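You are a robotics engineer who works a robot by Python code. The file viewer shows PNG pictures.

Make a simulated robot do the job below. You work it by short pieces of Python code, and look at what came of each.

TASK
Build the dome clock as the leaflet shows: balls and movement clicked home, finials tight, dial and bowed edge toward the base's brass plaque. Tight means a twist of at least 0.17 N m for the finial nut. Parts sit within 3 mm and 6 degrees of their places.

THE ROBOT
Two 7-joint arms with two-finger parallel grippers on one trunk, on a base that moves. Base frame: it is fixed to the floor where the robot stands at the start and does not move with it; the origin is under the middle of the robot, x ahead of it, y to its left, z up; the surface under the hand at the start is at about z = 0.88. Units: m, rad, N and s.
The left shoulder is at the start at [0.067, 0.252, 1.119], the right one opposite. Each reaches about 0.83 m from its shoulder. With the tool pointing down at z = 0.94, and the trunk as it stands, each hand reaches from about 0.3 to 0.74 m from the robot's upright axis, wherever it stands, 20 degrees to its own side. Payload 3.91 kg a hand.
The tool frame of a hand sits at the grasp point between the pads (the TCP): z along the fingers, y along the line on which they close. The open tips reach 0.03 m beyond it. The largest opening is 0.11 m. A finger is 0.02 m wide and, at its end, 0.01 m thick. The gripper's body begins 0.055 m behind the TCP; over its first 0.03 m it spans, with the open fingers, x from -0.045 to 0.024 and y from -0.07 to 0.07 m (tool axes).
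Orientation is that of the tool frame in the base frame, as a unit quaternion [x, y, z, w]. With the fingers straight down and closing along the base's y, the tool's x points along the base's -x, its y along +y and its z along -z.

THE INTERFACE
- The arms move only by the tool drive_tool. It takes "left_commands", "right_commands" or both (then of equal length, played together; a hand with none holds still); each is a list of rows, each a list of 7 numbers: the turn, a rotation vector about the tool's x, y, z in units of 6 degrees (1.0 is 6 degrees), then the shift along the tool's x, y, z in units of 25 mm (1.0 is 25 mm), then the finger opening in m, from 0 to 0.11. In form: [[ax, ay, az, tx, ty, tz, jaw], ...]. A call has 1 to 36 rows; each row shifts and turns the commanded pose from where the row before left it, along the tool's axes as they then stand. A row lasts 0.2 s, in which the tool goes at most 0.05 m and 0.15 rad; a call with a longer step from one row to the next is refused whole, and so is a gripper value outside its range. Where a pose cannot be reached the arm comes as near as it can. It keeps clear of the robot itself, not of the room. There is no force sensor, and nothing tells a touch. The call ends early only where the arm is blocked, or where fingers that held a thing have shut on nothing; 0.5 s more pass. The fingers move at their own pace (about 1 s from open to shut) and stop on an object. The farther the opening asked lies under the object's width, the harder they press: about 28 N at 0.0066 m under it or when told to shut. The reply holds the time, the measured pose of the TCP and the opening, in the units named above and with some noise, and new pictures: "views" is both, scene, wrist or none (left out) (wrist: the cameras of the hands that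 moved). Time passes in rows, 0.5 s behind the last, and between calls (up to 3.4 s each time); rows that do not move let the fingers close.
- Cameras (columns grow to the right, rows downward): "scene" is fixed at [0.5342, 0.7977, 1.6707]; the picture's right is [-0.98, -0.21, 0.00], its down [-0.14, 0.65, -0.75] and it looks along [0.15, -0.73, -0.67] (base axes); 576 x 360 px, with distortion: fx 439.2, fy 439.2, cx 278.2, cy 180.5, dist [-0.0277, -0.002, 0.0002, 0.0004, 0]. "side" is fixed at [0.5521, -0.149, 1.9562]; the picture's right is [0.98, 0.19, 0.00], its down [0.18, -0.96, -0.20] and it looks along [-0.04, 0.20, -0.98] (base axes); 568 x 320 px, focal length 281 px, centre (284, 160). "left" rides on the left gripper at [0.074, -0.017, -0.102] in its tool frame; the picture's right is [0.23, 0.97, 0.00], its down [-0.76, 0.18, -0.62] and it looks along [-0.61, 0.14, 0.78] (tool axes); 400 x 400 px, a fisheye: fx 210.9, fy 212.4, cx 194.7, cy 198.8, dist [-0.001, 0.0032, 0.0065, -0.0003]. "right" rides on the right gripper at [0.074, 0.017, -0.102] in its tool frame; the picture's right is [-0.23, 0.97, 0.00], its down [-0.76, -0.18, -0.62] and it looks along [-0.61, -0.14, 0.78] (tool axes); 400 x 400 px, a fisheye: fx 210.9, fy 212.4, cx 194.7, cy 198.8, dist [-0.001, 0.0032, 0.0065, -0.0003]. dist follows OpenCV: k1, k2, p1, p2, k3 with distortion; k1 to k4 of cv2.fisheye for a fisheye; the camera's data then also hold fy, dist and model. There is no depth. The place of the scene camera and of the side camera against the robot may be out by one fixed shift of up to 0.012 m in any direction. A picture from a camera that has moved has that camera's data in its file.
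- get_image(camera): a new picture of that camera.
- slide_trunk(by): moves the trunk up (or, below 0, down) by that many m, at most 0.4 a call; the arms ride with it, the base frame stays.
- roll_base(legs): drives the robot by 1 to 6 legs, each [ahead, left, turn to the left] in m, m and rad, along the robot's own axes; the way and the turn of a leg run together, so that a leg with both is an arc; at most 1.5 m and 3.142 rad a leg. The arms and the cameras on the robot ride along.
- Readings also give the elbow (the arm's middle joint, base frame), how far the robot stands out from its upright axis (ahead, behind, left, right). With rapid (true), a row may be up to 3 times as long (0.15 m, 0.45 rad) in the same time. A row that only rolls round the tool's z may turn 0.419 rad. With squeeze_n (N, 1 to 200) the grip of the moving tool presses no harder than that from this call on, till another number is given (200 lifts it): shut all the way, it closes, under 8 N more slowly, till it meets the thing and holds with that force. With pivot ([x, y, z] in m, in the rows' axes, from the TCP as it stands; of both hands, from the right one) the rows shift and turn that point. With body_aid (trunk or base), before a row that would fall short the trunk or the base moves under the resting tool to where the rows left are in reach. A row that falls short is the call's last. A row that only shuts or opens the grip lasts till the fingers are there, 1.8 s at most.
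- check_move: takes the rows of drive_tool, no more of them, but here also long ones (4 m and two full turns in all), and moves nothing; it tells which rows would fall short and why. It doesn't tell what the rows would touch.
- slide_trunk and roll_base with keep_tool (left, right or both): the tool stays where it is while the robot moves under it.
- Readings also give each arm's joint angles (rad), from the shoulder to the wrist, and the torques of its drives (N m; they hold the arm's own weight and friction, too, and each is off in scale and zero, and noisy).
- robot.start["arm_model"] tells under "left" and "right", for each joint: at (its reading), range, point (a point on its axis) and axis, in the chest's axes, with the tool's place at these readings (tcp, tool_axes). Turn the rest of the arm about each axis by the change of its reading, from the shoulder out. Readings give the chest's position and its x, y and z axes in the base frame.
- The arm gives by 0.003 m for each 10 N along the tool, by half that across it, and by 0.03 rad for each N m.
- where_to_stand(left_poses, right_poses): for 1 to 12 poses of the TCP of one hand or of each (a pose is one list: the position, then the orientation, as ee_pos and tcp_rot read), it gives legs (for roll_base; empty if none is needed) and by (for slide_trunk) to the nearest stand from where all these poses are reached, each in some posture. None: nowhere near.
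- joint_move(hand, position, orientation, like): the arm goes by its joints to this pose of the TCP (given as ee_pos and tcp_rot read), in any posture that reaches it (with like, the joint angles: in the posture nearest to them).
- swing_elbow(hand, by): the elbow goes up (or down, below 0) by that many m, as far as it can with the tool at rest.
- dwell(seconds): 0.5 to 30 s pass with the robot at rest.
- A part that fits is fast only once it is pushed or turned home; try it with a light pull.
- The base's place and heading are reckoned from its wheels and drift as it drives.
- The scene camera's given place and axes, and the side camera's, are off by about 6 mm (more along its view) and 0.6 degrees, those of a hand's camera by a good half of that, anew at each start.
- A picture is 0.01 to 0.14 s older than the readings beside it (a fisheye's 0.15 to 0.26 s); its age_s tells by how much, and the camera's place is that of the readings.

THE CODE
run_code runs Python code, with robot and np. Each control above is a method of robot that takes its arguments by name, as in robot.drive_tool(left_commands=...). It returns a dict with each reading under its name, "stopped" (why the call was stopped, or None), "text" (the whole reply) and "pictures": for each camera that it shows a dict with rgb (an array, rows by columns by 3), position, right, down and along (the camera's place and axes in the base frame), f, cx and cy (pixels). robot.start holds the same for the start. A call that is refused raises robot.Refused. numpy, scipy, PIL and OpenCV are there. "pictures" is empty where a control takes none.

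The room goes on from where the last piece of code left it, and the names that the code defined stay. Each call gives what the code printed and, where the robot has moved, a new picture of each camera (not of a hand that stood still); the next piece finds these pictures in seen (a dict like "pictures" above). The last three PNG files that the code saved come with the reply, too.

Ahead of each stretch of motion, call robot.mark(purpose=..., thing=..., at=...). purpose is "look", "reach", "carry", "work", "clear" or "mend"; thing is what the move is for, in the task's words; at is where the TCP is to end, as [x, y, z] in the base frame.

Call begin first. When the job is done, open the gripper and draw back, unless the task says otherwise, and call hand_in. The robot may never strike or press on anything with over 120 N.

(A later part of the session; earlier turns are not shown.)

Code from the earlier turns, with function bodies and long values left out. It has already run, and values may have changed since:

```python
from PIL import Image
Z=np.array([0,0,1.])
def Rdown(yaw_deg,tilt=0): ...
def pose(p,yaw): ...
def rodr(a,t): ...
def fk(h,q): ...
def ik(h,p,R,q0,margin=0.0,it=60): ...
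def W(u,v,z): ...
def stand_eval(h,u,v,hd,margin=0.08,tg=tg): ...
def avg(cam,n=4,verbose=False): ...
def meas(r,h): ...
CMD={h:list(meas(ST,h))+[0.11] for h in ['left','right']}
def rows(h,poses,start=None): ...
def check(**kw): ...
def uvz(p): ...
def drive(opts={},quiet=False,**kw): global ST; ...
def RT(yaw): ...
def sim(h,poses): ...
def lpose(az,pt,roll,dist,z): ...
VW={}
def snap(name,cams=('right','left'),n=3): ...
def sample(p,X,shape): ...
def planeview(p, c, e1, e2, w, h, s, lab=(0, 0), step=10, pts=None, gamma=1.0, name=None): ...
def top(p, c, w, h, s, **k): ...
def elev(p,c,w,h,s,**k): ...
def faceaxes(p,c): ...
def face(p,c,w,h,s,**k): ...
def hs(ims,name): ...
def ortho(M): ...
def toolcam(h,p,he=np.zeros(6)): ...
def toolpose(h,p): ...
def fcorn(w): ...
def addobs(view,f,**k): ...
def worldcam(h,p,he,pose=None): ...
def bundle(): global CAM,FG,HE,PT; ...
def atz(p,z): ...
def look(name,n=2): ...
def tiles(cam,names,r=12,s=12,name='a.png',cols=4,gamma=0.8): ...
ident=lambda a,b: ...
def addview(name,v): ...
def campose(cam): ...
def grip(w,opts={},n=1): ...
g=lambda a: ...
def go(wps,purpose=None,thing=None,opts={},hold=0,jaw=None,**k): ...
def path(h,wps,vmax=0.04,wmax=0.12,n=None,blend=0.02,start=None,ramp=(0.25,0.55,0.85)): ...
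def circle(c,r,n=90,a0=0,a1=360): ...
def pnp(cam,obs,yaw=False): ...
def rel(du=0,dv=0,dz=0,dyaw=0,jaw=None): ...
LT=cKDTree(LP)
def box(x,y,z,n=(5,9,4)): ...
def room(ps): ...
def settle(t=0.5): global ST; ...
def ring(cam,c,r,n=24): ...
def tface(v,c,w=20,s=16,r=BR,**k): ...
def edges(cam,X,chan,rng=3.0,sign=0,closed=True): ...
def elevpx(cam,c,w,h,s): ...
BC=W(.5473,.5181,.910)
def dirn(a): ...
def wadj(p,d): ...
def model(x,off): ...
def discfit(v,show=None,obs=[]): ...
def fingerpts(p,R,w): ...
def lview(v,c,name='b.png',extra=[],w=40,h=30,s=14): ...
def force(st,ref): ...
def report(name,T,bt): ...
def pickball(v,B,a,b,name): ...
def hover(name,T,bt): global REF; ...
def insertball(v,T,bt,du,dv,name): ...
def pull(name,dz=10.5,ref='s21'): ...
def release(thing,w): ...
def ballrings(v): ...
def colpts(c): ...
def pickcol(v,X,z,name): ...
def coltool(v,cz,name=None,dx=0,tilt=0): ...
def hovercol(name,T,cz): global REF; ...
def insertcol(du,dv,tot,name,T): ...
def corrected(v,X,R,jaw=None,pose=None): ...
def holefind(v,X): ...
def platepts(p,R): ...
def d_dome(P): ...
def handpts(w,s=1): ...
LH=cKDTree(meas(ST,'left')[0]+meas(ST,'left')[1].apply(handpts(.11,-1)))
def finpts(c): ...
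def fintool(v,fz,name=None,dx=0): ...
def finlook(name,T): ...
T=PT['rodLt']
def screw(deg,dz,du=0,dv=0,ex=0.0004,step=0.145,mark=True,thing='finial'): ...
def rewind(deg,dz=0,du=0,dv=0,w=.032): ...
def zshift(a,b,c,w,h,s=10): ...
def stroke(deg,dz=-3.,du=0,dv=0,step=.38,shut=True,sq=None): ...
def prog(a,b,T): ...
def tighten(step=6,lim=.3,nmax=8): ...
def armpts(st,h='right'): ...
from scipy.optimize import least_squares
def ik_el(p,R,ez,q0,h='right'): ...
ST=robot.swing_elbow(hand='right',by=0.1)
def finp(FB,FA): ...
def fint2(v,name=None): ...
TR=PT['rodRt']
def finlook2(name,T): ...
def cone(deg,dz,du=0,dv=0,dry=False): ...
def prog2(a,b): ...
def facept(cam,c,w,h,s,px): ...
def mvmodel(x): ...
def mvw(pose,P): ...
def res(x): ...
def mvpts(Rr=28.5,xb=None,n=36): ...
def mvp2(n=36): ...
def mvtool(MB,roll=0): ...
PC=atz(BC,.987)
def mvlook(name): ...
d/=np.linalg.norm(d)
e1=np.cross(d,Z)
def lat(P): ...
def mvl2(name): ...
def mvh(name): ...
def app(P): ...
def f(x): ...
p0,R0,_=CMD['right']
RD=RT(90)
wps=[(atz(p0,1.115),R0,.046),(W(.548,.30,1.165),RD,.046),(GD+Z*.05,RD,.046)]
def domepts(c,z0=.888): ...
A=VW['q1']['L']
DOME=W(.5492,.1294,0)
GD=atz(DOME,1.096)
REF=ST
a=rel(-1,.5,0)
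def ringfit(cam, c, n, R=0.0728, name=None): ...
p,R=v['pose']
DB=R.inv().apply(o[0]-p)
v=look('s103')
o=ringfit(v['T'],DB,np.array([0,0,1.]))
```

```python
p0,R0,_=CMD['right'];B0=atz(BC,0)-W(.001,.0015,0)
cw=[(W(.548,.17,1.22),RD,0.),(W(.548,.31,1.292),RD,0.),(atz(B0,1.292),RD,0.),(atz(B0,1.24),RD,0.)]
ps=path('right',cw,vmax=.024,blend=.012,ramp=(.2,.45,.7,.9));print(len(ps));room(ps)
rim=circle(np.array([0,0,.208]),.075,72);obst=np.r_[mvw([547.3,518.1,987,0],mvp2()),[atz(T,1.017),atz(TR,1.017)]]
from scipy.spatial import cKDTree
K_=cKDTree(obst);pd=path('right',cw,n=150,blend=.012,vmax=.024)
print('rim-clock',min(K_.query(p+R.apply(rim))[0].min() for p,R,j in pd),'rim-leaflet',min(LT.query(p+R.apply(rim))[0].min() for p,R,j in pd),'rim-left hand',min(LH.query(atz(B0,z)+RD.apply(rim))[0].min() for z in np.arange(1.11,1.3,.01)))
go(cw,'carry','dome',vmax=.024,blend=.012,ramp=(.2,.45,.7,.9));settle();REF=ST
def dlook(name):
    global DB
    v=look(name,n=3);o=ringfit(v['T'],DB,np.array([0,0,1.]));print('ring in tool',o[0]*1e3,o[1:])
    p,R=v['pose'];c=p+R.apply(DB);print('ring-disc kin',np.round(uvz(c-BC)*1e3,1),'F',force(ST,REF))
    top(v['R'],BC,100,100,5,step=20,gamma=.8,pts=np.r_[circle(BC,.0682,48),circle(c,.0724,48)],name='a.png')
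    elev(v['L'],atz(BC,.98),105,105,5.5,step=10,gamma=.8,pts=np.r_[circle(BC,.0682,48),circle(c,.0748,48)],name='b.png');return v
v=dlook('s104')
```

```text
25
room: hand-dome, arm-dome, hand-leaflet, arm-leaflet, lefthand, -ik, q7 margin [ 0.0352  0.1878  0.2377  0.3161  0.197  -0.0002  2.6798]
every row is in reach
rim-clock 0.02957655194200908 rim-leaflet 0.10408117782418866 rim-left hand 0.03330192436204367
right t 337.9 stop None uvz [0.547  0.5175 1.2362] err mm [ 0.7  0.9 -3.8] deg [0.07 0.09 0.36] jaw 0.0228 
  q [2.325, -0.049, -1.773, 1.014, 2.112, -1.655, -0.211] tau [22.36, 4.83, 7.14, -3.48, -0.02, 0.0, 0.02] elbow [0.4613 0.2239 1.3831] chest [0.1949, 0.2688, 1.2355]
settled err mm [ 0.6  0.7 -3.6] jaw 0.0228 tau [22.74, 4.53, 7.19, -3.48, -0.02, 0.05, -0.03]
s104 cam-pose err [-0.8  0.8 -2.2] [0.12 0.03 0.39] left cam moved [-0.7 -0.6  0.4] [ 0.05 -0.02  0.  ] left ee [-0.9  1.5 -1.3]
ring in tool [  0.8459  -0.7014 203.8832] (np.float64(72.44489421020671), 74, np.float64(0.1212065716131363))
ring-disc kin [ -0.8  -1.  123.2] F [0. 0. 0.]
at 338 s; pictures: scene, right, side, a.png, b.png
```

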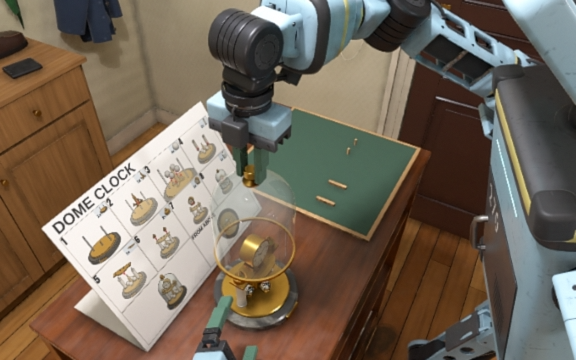

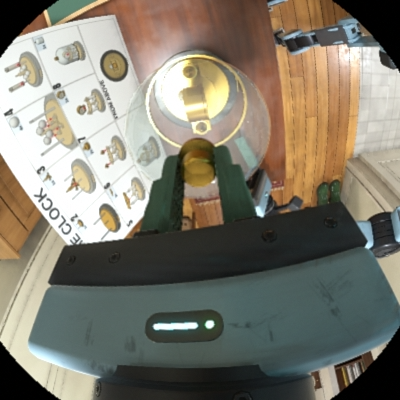

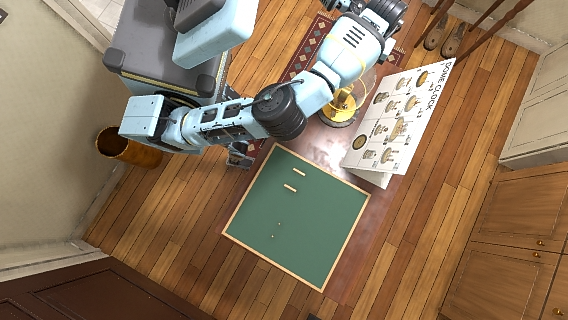

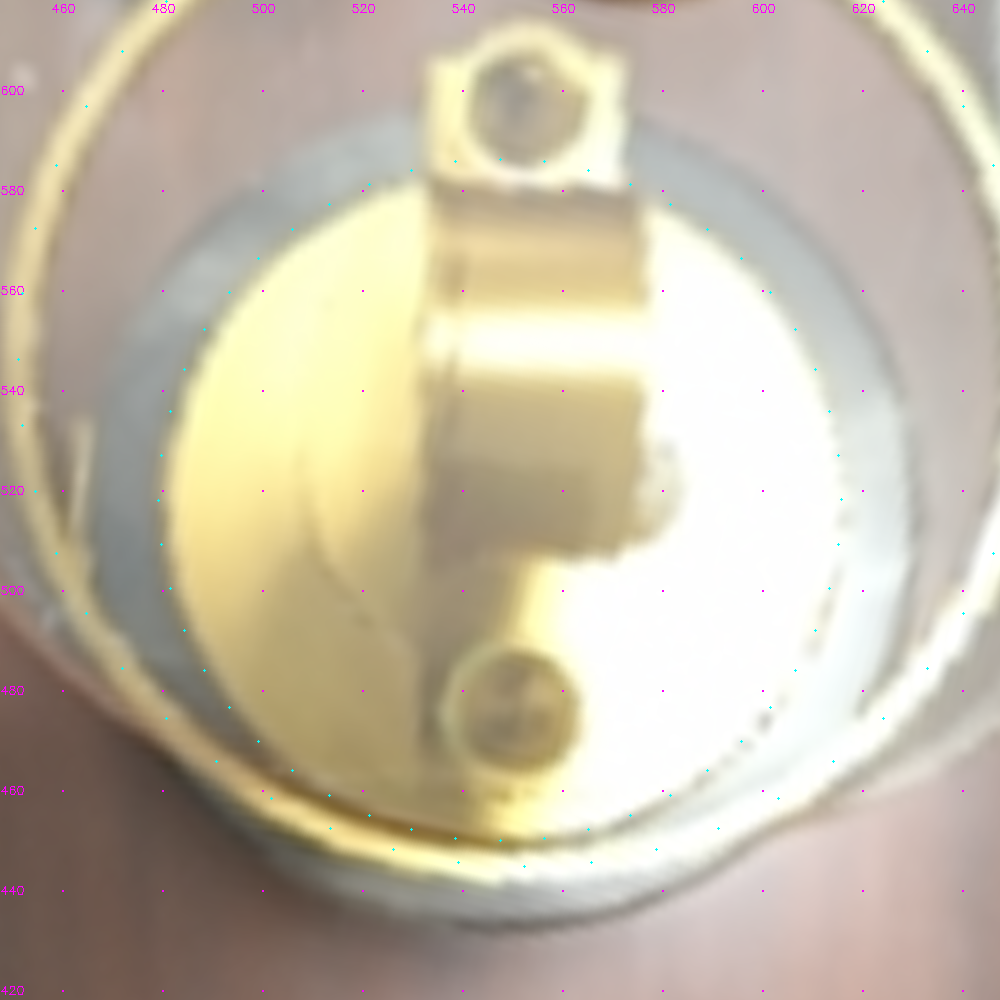

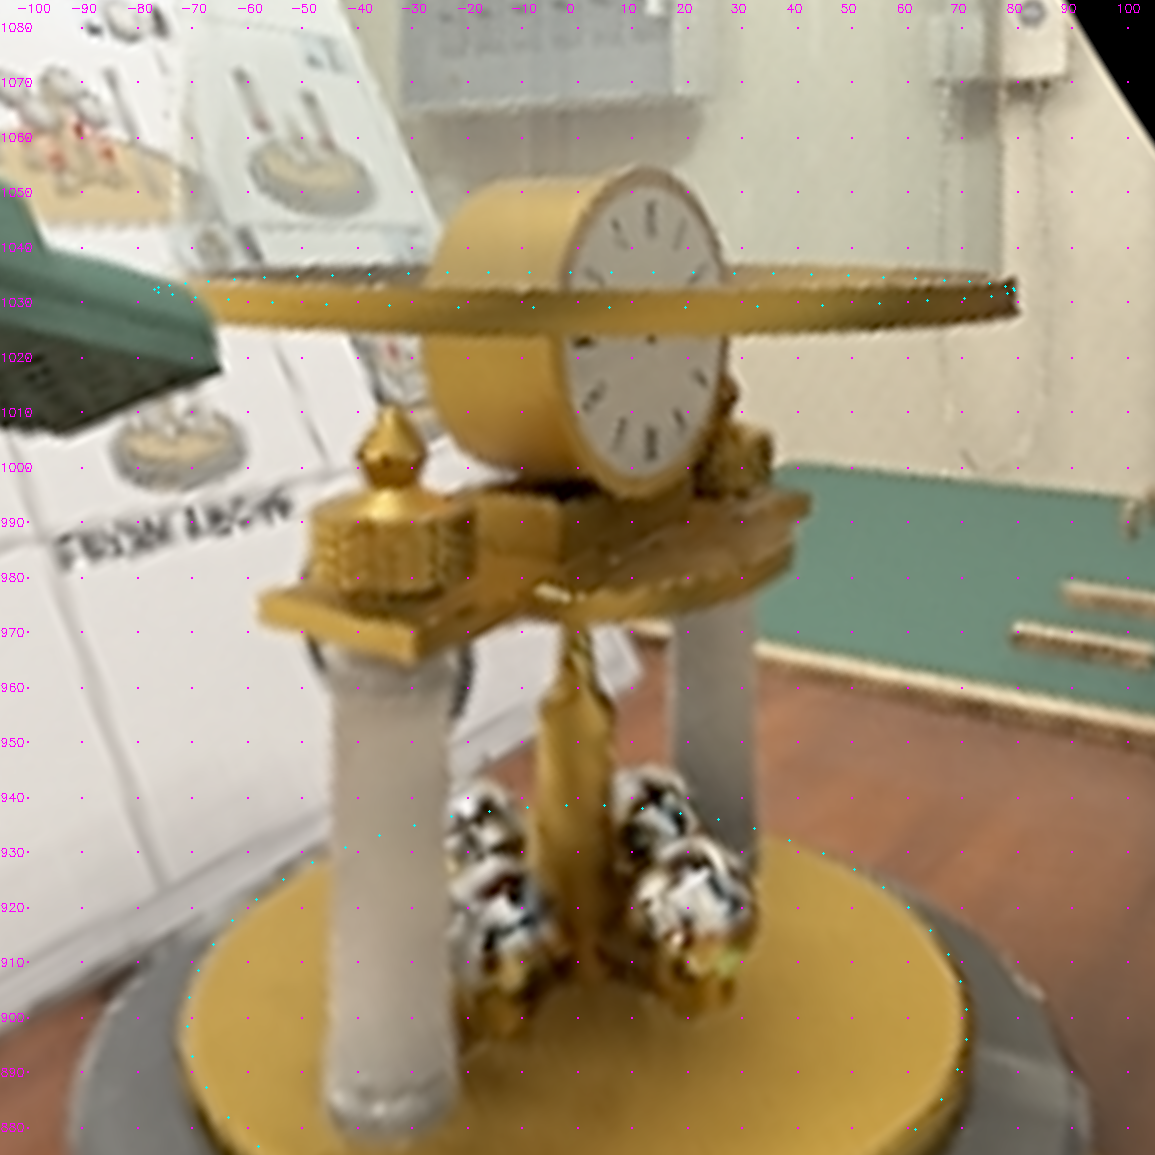

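```python
DB=np.array([.0008,-.0007,.2039])
go([rel(1.5,.6,-20),rel(1.5,.6,-110)],'carry','dome',vmax=.016,blend=.002);settle();print(force(ST,REF));REF=ST
def dlook(name):
    v=look(name,n=4);o=ringfit(v['T'],DB,np.array([0,0,1.]));print('ring in tool',o[0]*1e3,o[1:])
    p,R=v['pose'];c=p+R.apply(DB);print('ring-disc kin',np.round(uvz(c-BC)*1e3,1),'F',force(ST,REF))
    top(v['R'],BC,95,95,6,step=10,gamma=1.5,pts=np.r_[circle(BC,.0682,48),circle(c,.0724,48)],name='a.png')
    top(v['L'],BC,95,95,6,step=10,gamma=.8,pts=np.r_[circle(BC,.0682,48),circle(c,.0748,48)],name='b.png')
    elev(v['L'],atz(BC,.90),100,62,8,step=10,gamma=.8,pts=np.r_[circle(BC,.0682,48),circle(c,.0748,48)],name='c.png');return v
v=dlook('s105')
```

```text
right t 340.7 stop None uvz [0.5487 0.5176 1.1266] err mm [ 0.9  0.4 -3.4] deg [0.07 0.09 0.36] jaw 0.0228 
  q [2.178, -0.003, -1.859, 1.192, 2.012, -1.45, -0.127] tau [23.59, 2.78, 7.95, -3.57, -0.05, 0.04, 0.01] elbow [0.4829 0.2153 1.3404] chest [0.1952, 0.2683, 1.2361]
settled err mm [ 0.8  0.6 -3.2] jaw 0.0228 tau [23.52, 2.88, 8.08, -3.13, -0.07, 0.05, 0.01]
[ 0.3 -0.2 -1.2]
s105 cam-pose err [ 0.4  2.7 -3.8] [ 0.05 -0.03  0.35] left cam moved [-0.7 -0.7  0.4] [ 0.06 -0.02 -0.  ] left ee [-1.   1.3 -1.3]
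ring in tool [  0.8003  -0.6572 203.9   ] (np.float64(72.39939500891388), 78, np.float64(0.14014601566723428))
ring-disc kin [ 1.7  0.2 12.6] F [0. 0. 0.]
at 341 s; pictures: scene, right, side, a.png, b.png, c.png
```

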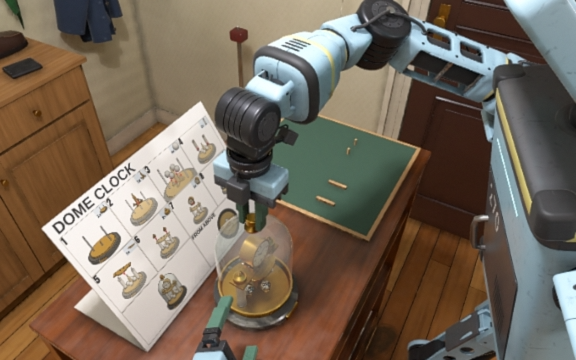

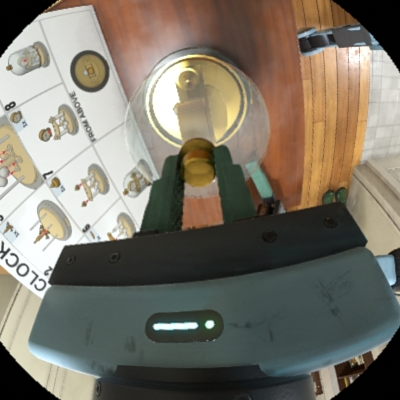

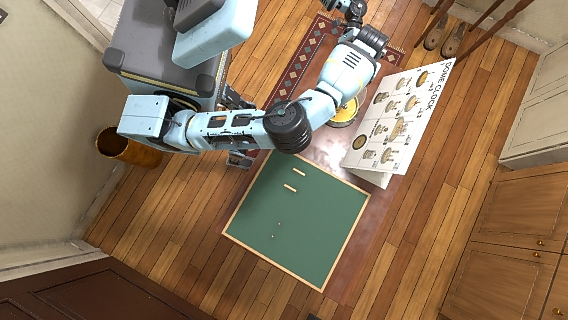

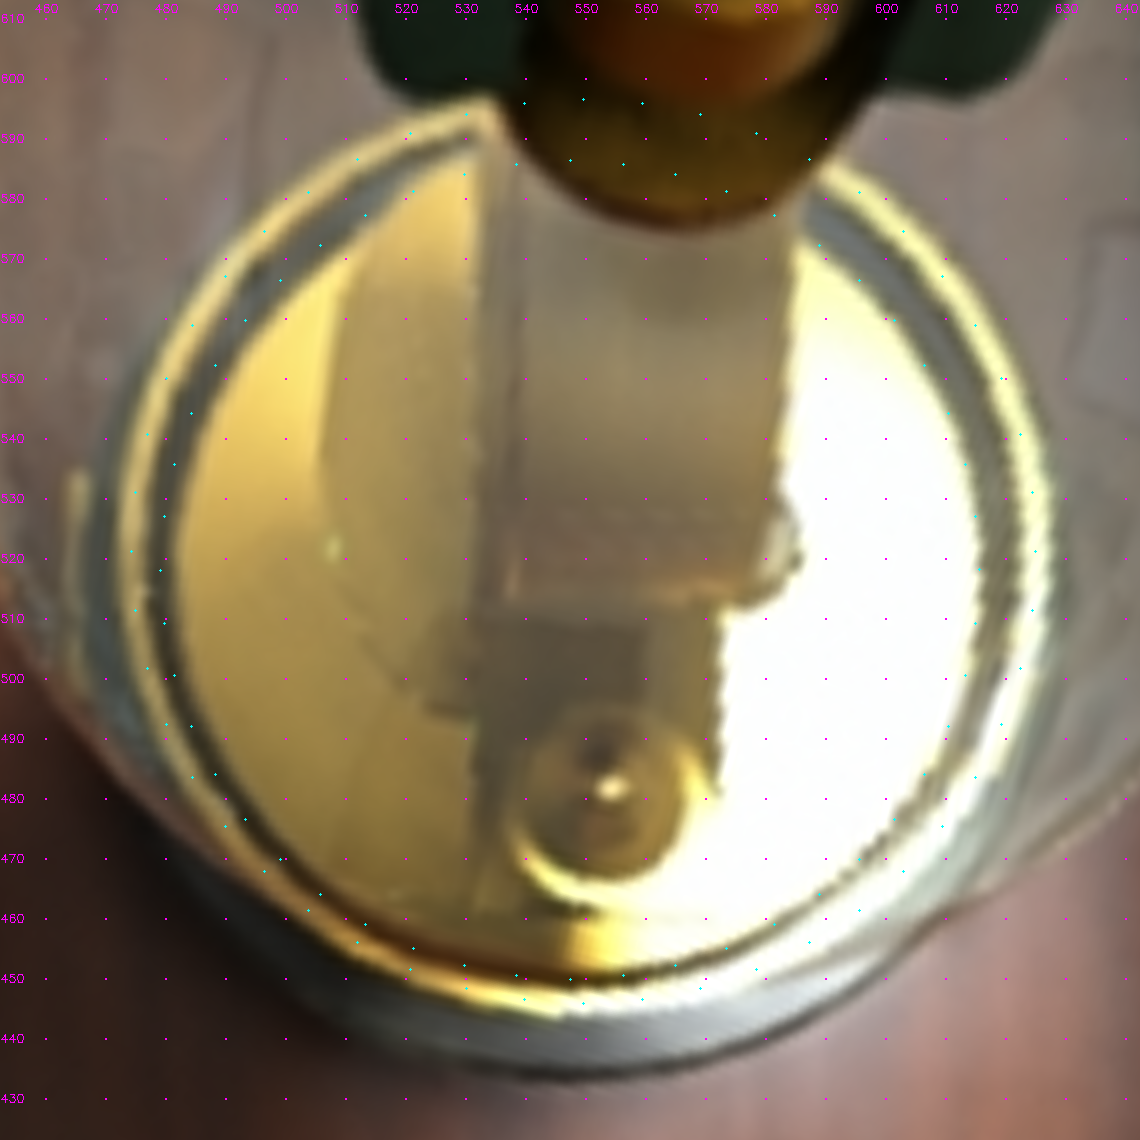

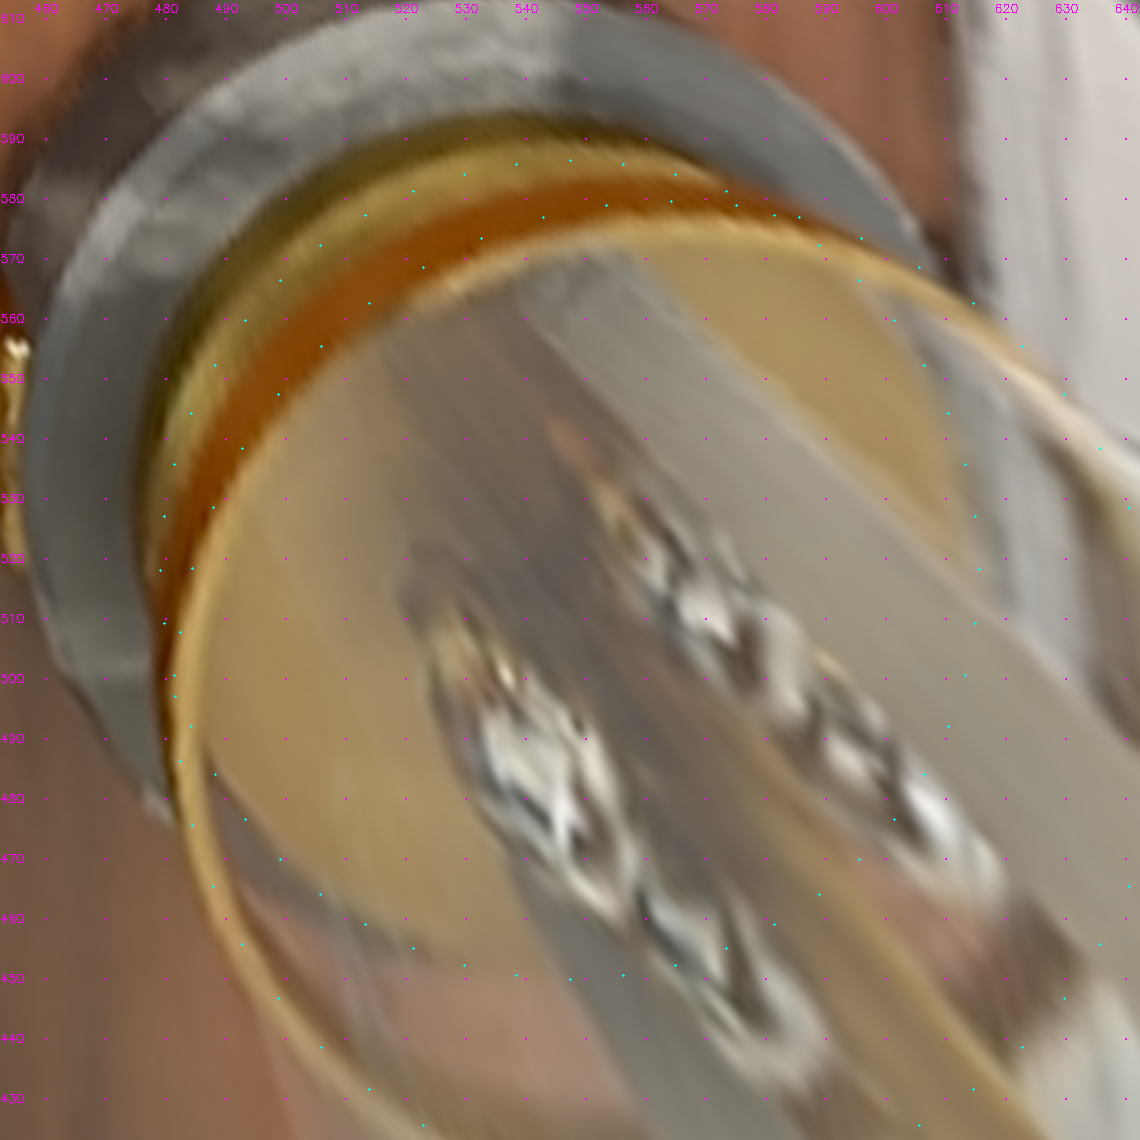

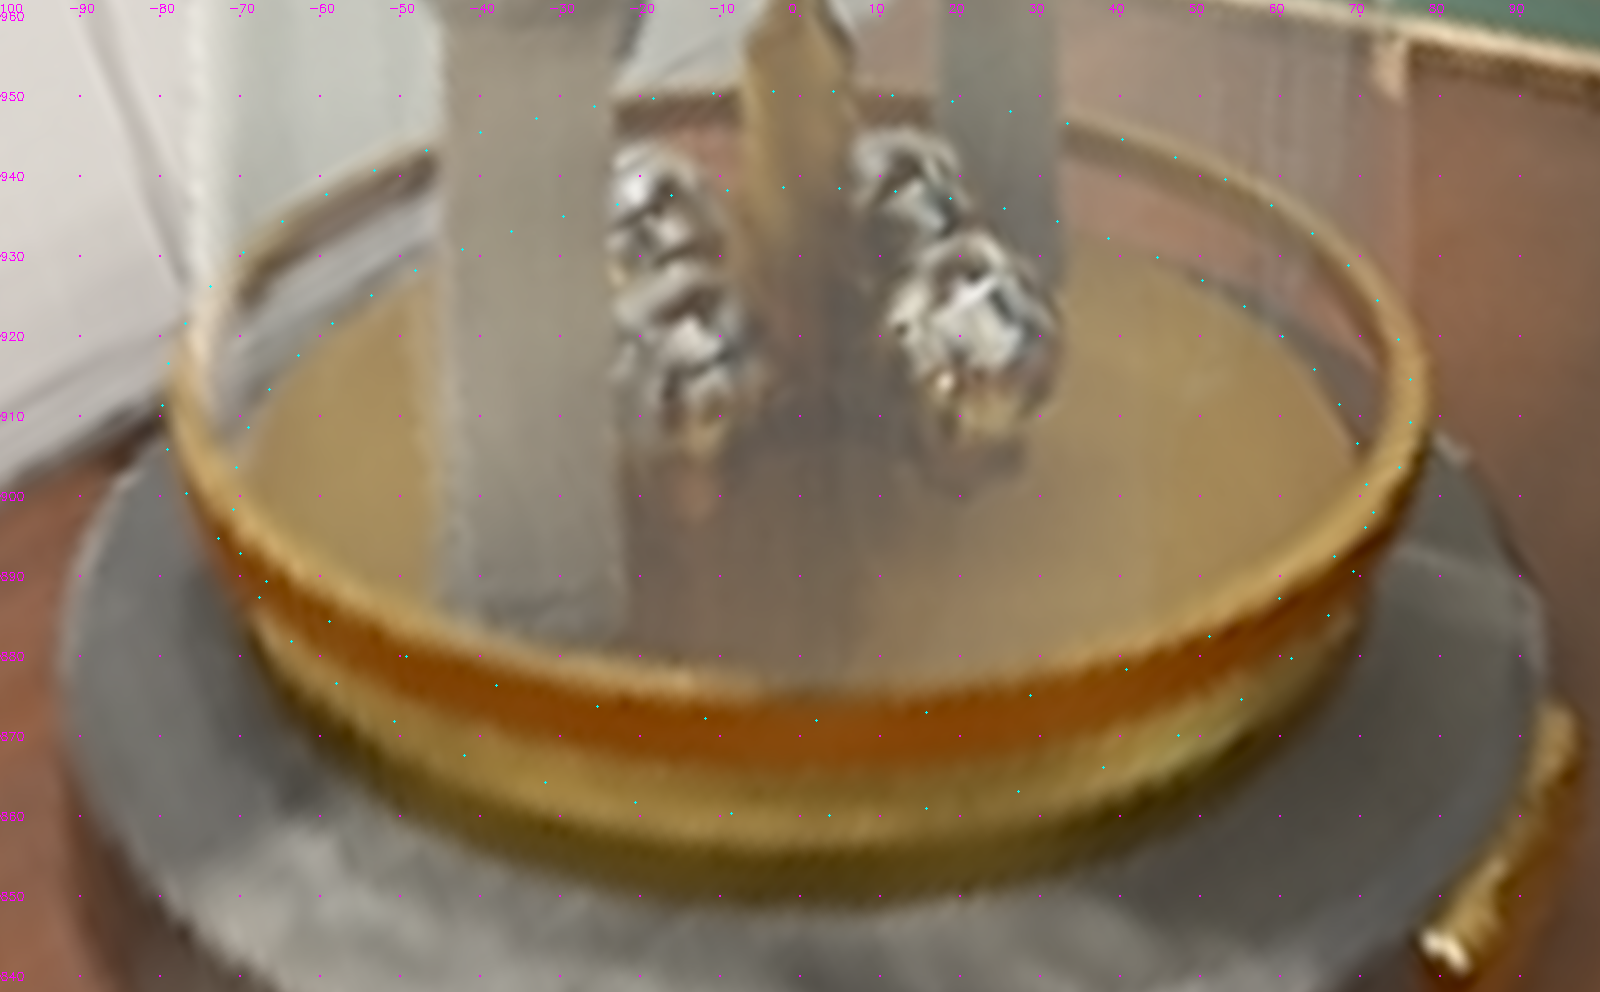

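```python
go([rel(-.4,0,-15)],'carry','dome',vmax=.004,ramp=(.6,));settle();print(force(ST,REF))
v=dlook('s106')
```

```text
right t 342.5 stop None uvz [0.548  0.5172 1.1119] err mm [ 0.6 -0.  -3.1] deg [0.07 0.09 0.36] jaw 0.0228 
  q [2.154, -0.003, -1.868, 1.204, 1.993, -1.429, -0.117] tau [23.71, 2.85, 8.35, -2.39, -0.08, 0.06, 0.04] elbow [0.4856 0.2187 1.3312] chest [0.1952, 0.2683, 1.2361]
settled err mm [ 0.5  0.1 -3. ] jaw 0.0228 tau [24.01, 2.52, 7.86, -3.0, 0.0, 0.04, 0.07]
[0.3 0.  0. ]
s106 cam-pose err [-0.6  1.6 -3.9] [0.11 0.03 0.43] left cam moved [-0.7 -0.6  0.4] [ 0.06 -0.02 -0.  ] left ee [-0.9  1.5 -1.2]
ring in tool [  0.7181  -0.4854 203.9   ] (np.float64(72.42843214899534), 8, np.float64(0.08536221511961628))
ring-disc kin [ 0.6 -0.5 -2.3] F [0.3 0.  0. ]
at 343 s; pictures: scene, right, side, a.png, b.png, c.png
```

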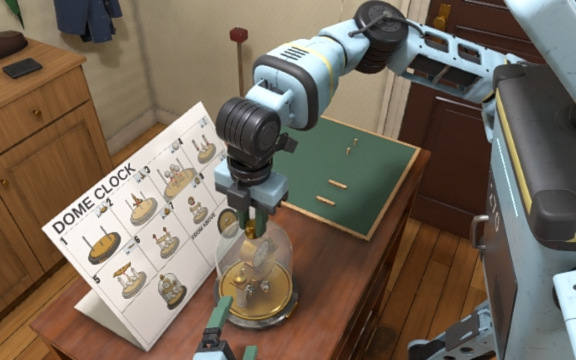

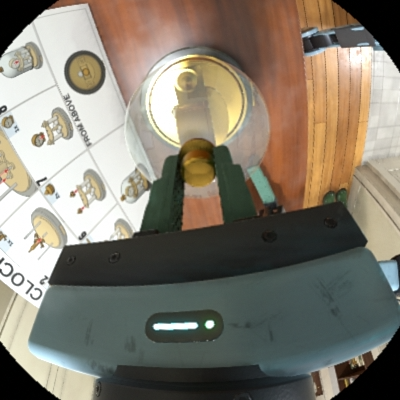

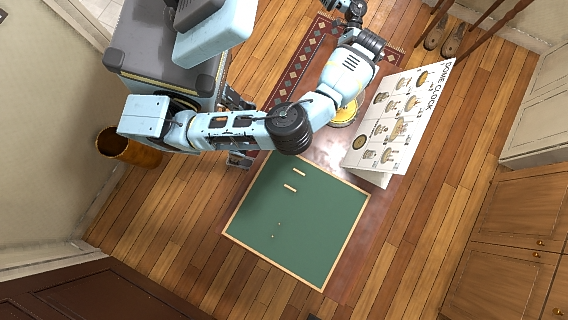

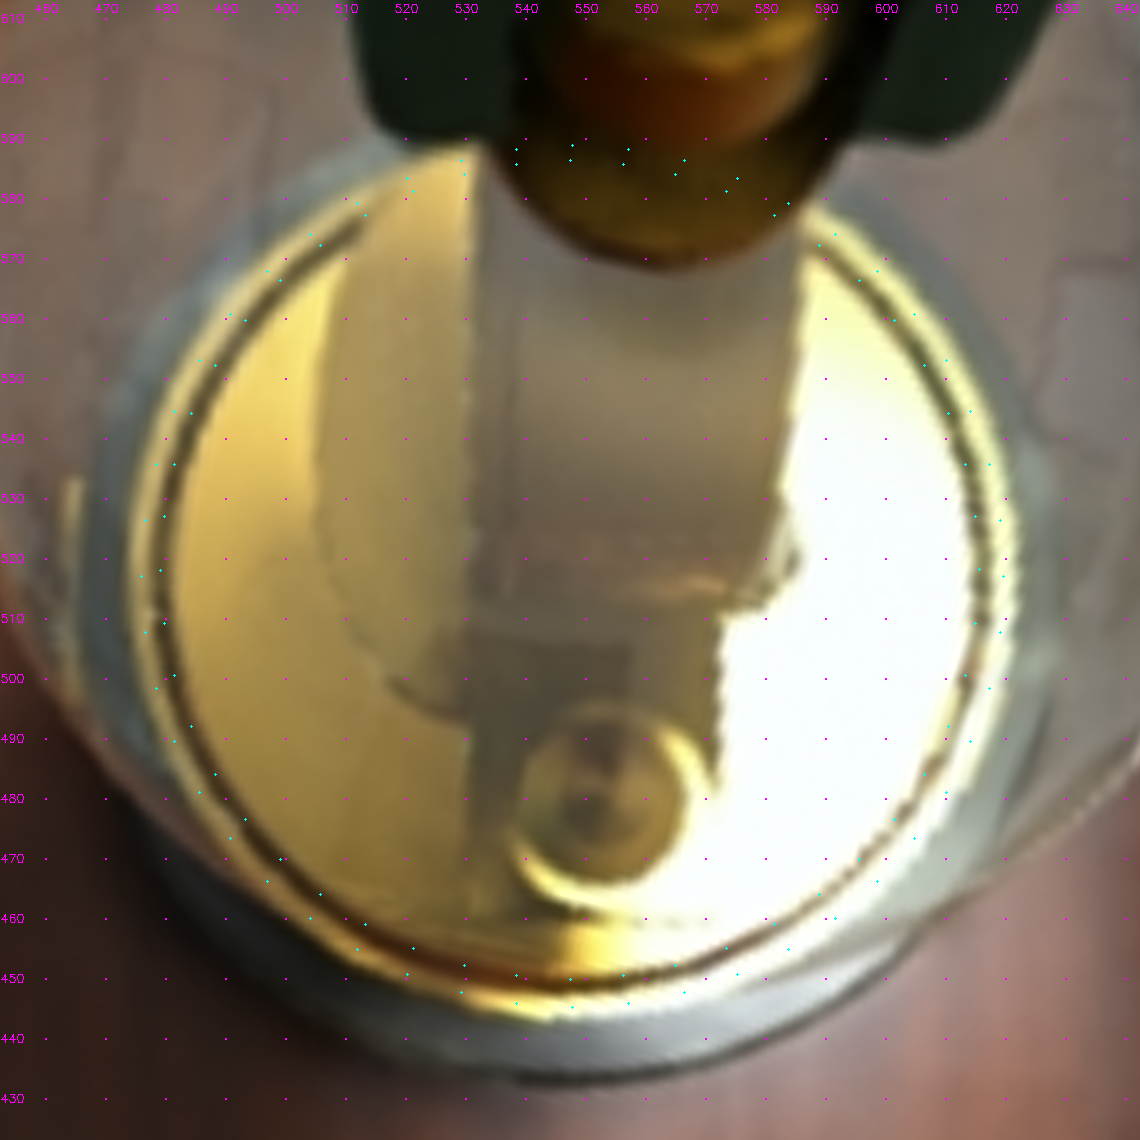

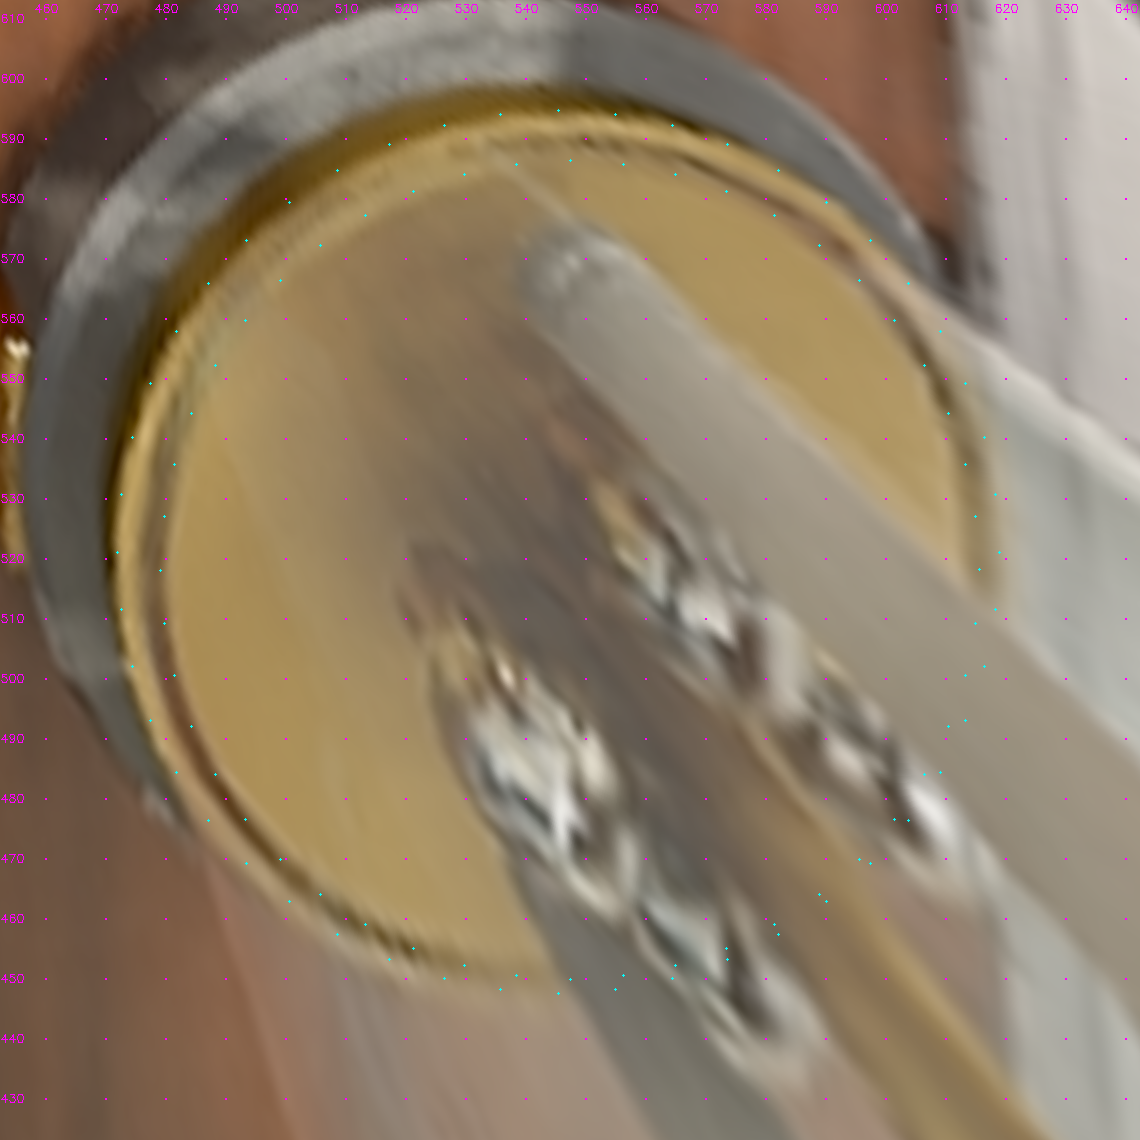

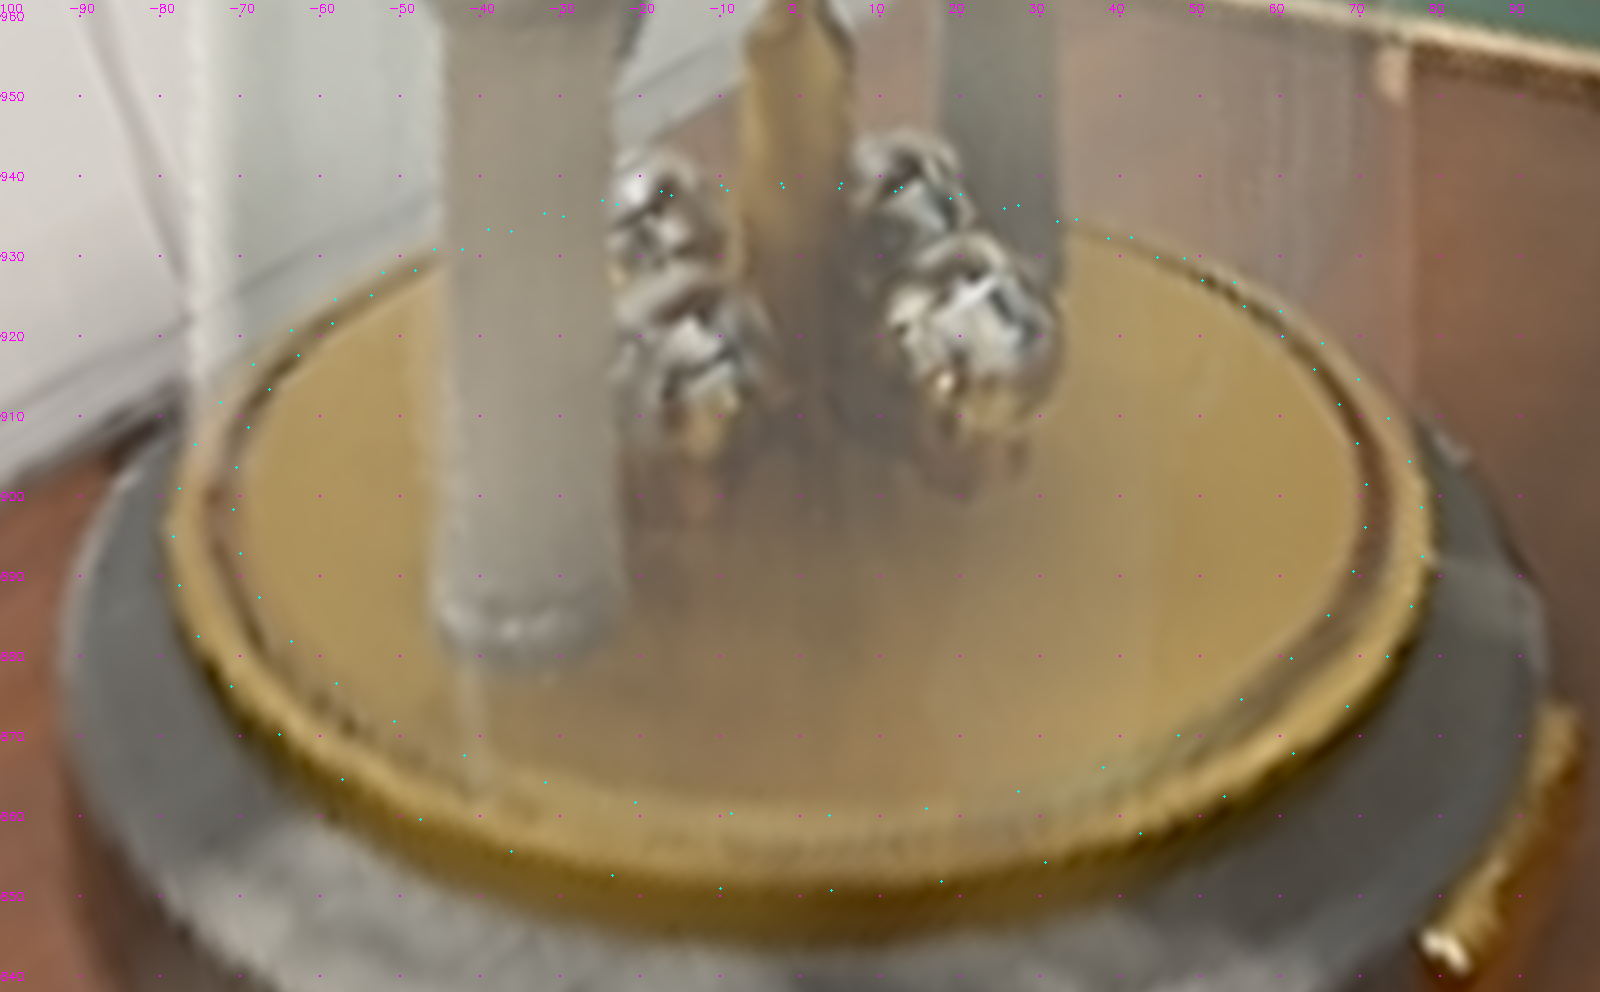

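```python
for i in range(3):
    go([rel(0,0,-2.5)],'carry','dome',n=2,ramp=(1,));F=force(ST,REF);print(F)
    if F[2]>2.5: break
v=look('s107',n=3)
c=atz(BC,.905)-d*.075
print(zshift(VW['s106']['L'],v['L'],c,20,8),zshift(VW['s106']['L'],v['L'],atz(BC,.895)-d*.087,20,6))
```

```text
right t 343.6 stop None uvz [0.5471 0.5177 1.1106] err mm [-0.3  0.5 -1.9] deg [0.16 0.03 0.36] jaw 0.0228 
  q [2.154, 0.0, -1.868, 1.21, 1.99, -1.424, -0.113] tau [22.29, 2.88, 6.91, -1.84, 0.08, 0.09, 0.09] elbow [0.485  0.2172 1.3311] chest [0.1951, 0.2684, 1.2362]
[ 0.9 -0.2  4.2]
s107 cam-pose err [-1.1  2.8 -2.1] [ 0.1  -0.09  0.39] left cam moved [-0.7 -0.6  0.7] [ 0.06 -0.04 -0.  ] left ee [-0.9  1.5 -1.1]
[-0.23 -0.43] [0. 0.]
at 344 s; pictures: scene, side
```

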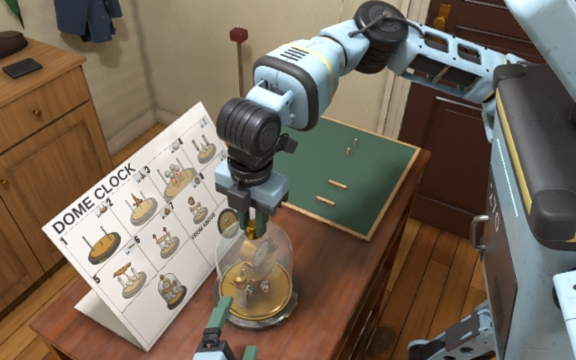

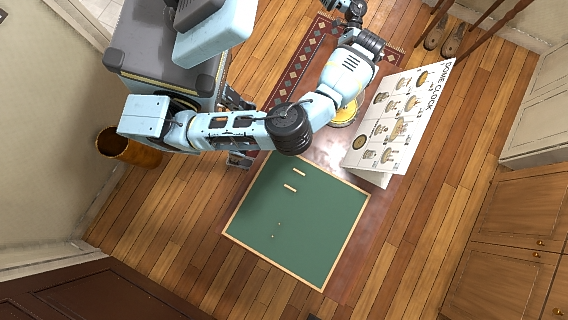

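```python
release('dome',.05)
v=look('s108',n=3);print('dome shift',zshift(VW['s107']['L'],v['L'],c,20,8),zshift(VW['s107']['L'],v['L'],atz(BC,.895)-d*.087,20,6))
A=VW['s100']['L'];print('movement shift',zshift(A,v['L'],atz(PC,1.023)+e1*.012,14,24)-zshift(A,v['L'],atz(PC,.972),22,8))
p0,R0,_=CMD['right'];pl,Rl=meas(ST,'left');CMD['left']=[pl,Rl,.11];print(uvz(Rl.apply([0,0,1.])))
pr=path('right',[(p0+Z*.07,R0,.05),(W(.52,.33,1.20),R0,.05)],vmax=.03,blend=.012)
pls=path('left',[(pl-Rl.apply([0,0,.08])+Z*.02,Rl,.11)],n=len(pr))
r=check(right=pr,left=pls)
if 'short' not in r['text']:
    robot.mark(purpose='clear',thing='dome',at=[round(float(x),4) for x in pr[-1][0]])
    drive(right=pr,left=pls)
elev(v['L'],atz(BC,.975),105,135,4.4,step=0,gamma=.9,name='a.png')
im=robot.get_image(camera='scene')['pictures']['scene']['rgb'];Image.fromarray(im[90:360,20:440]).resize((1470,945),Image.LANCZOS).save('b.png')
```

```text
right t 344.1 stop None uvz [0.5468 0.5178 1.1105] err mm [-0.6  0.6 -2. ] deg [0.16 0.03 0.36] jaw 0.0499 
  q [2.152, 0.0, -1.868, 1.211, 1.988, -1.422, -0.113] tau [22.37, 2.65, 7.15, -2.28, -0.02, 0.08, 0.02] elbow [0.485  0.2172 1.3311] chest [0.195, 0.2683, 1.2361]
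s108 cam-pose err [ 0.1  2.1 -4.1] [ 0.08 -0.08  0.38] left cam moved [-0.6 -0.5 -0.3] [-0.    0.04  0.01] left ee [-1.2  1.3 -1.4]
dome shift [ 0.08 -0.33] [0.13 0.26]
movement shift [-0.08  0.06]
[ 0.3337 -0.9191 -0.2096]
every row is in reach
right t 347.0 stop None uvz [0.5213 0.3309 1.1975] err mm [ 1.3  0.9 -2.5] deg [0.16 0.03 0.36] jaw 0.0499 
  q [2.402, 0.56, -1.822, 1.843, 2.058, -1.513, -0.037] tau [17.75, -0.99, 7.84, -3.09, 0.05, -0.03, -0.02] elbow [0.4894 0.0255 1.3906] chest [0.1947, 0.2684, 1.2365]
left t 347.0 stop None uvz [0.467  0.7311 1.0155] err mm [-0.3 -0.6  0.4] deg [ 0.14 -0.21 -0.12] jaw 0.1101 
  q [1.203, 1.009, -1.176, 1.353, -0.435, 1.218, -2.897] tau [16.39, 5.95, 6.69, 1.47, 0.96, 0.15, 0.15] elbow [0.1057 0.87   1.1267] chest [0.1947, 0.2684, 1.2365]
at 347 s; pictures: scene, right, left, side, a.png, b.png
```

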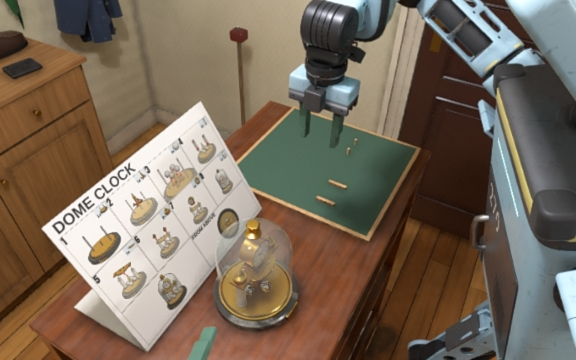

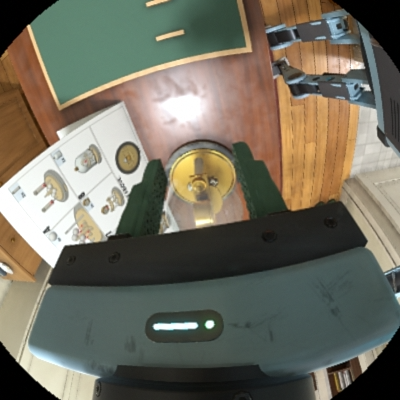

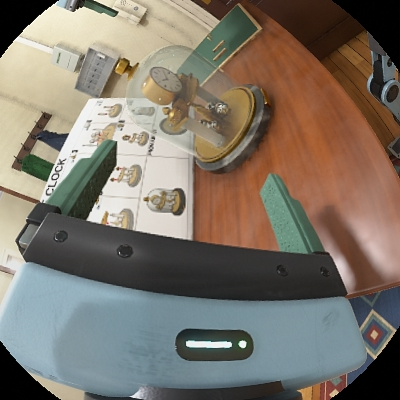

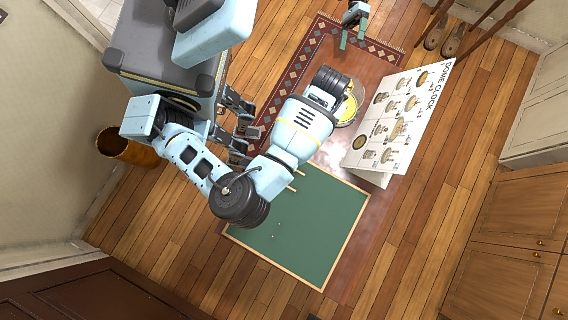

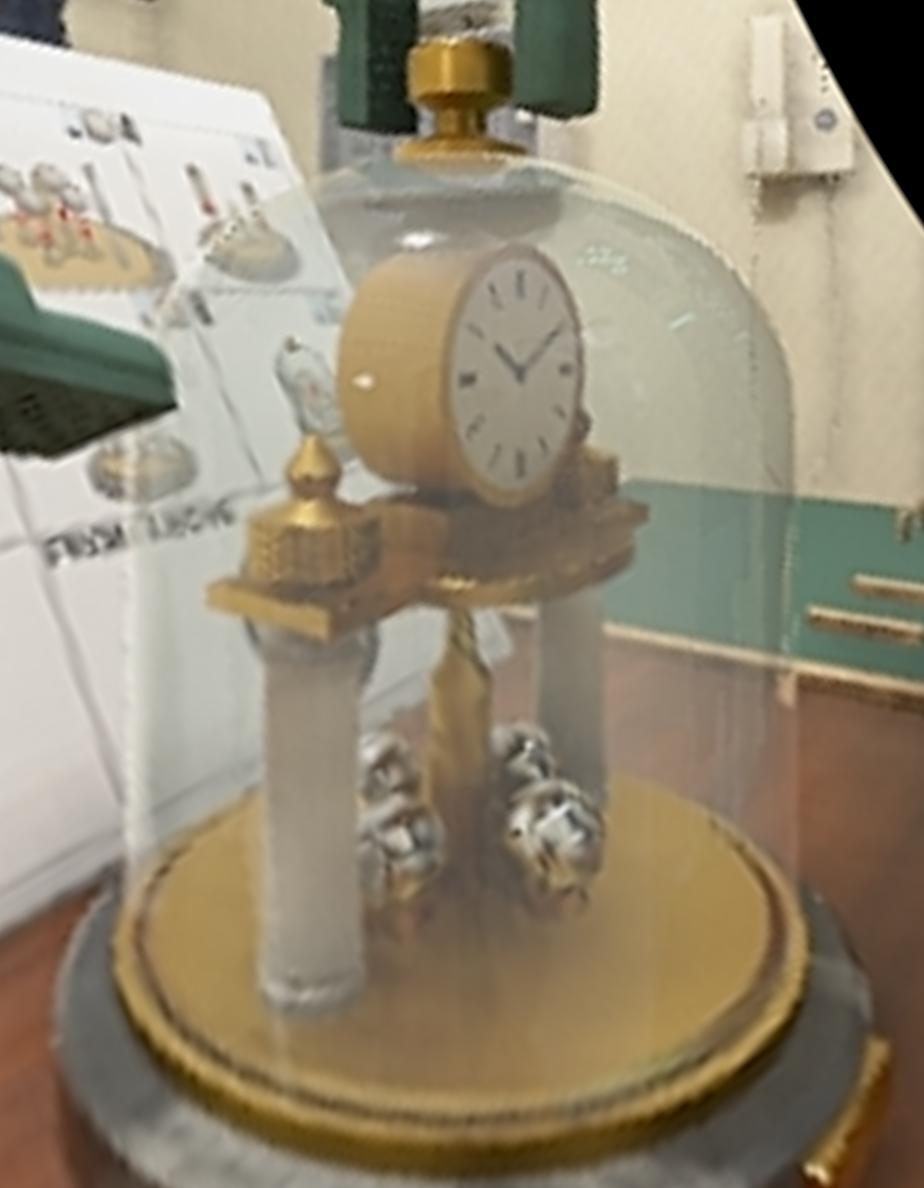

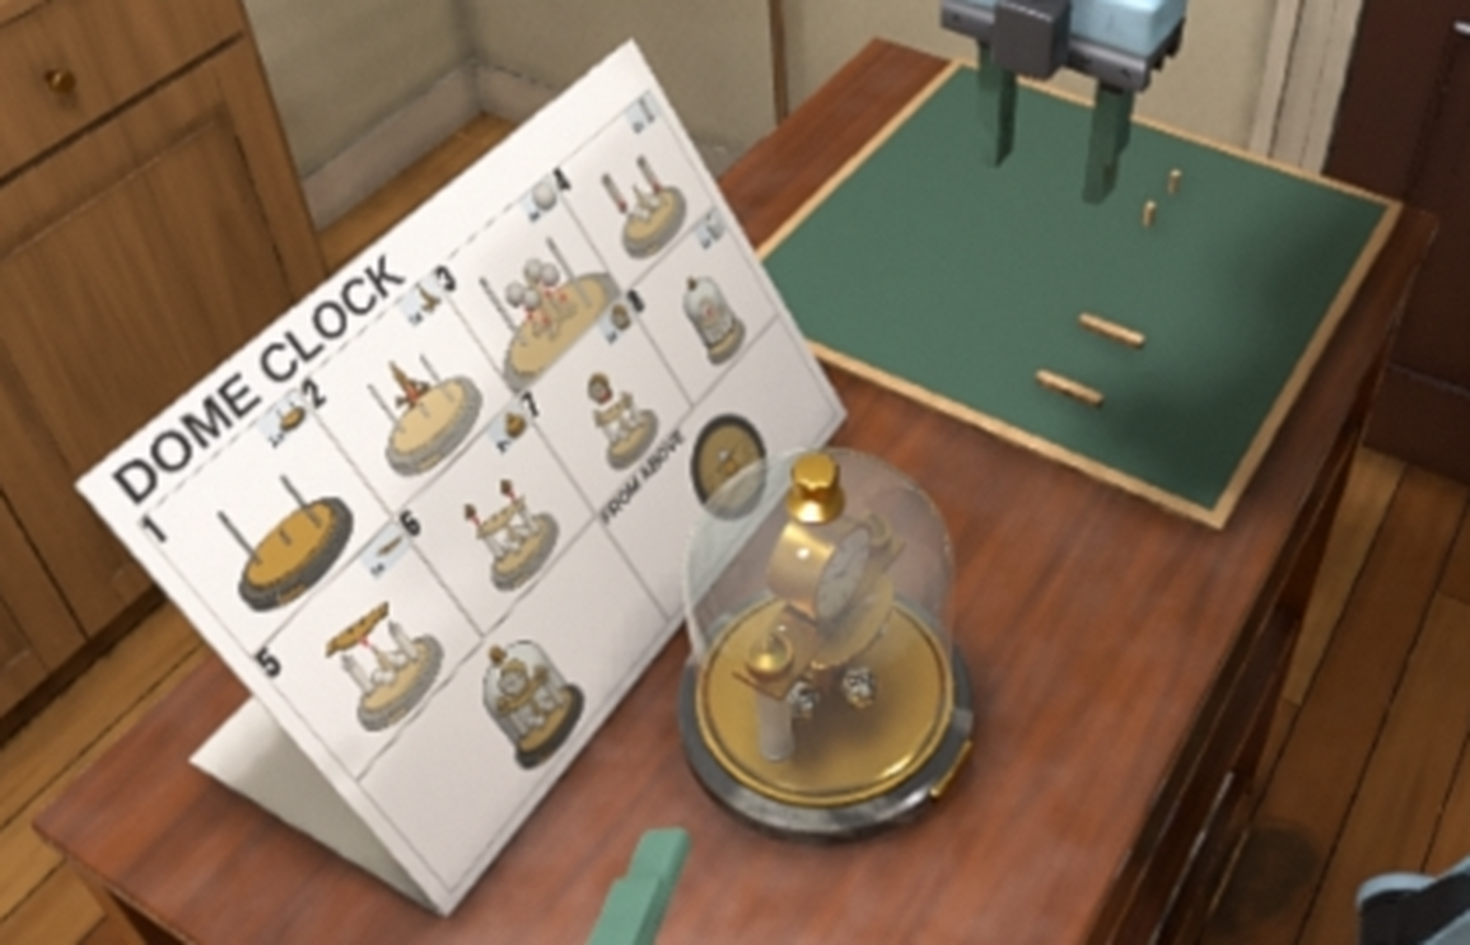

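Request:
hand_in()

```text
Handed in.
```

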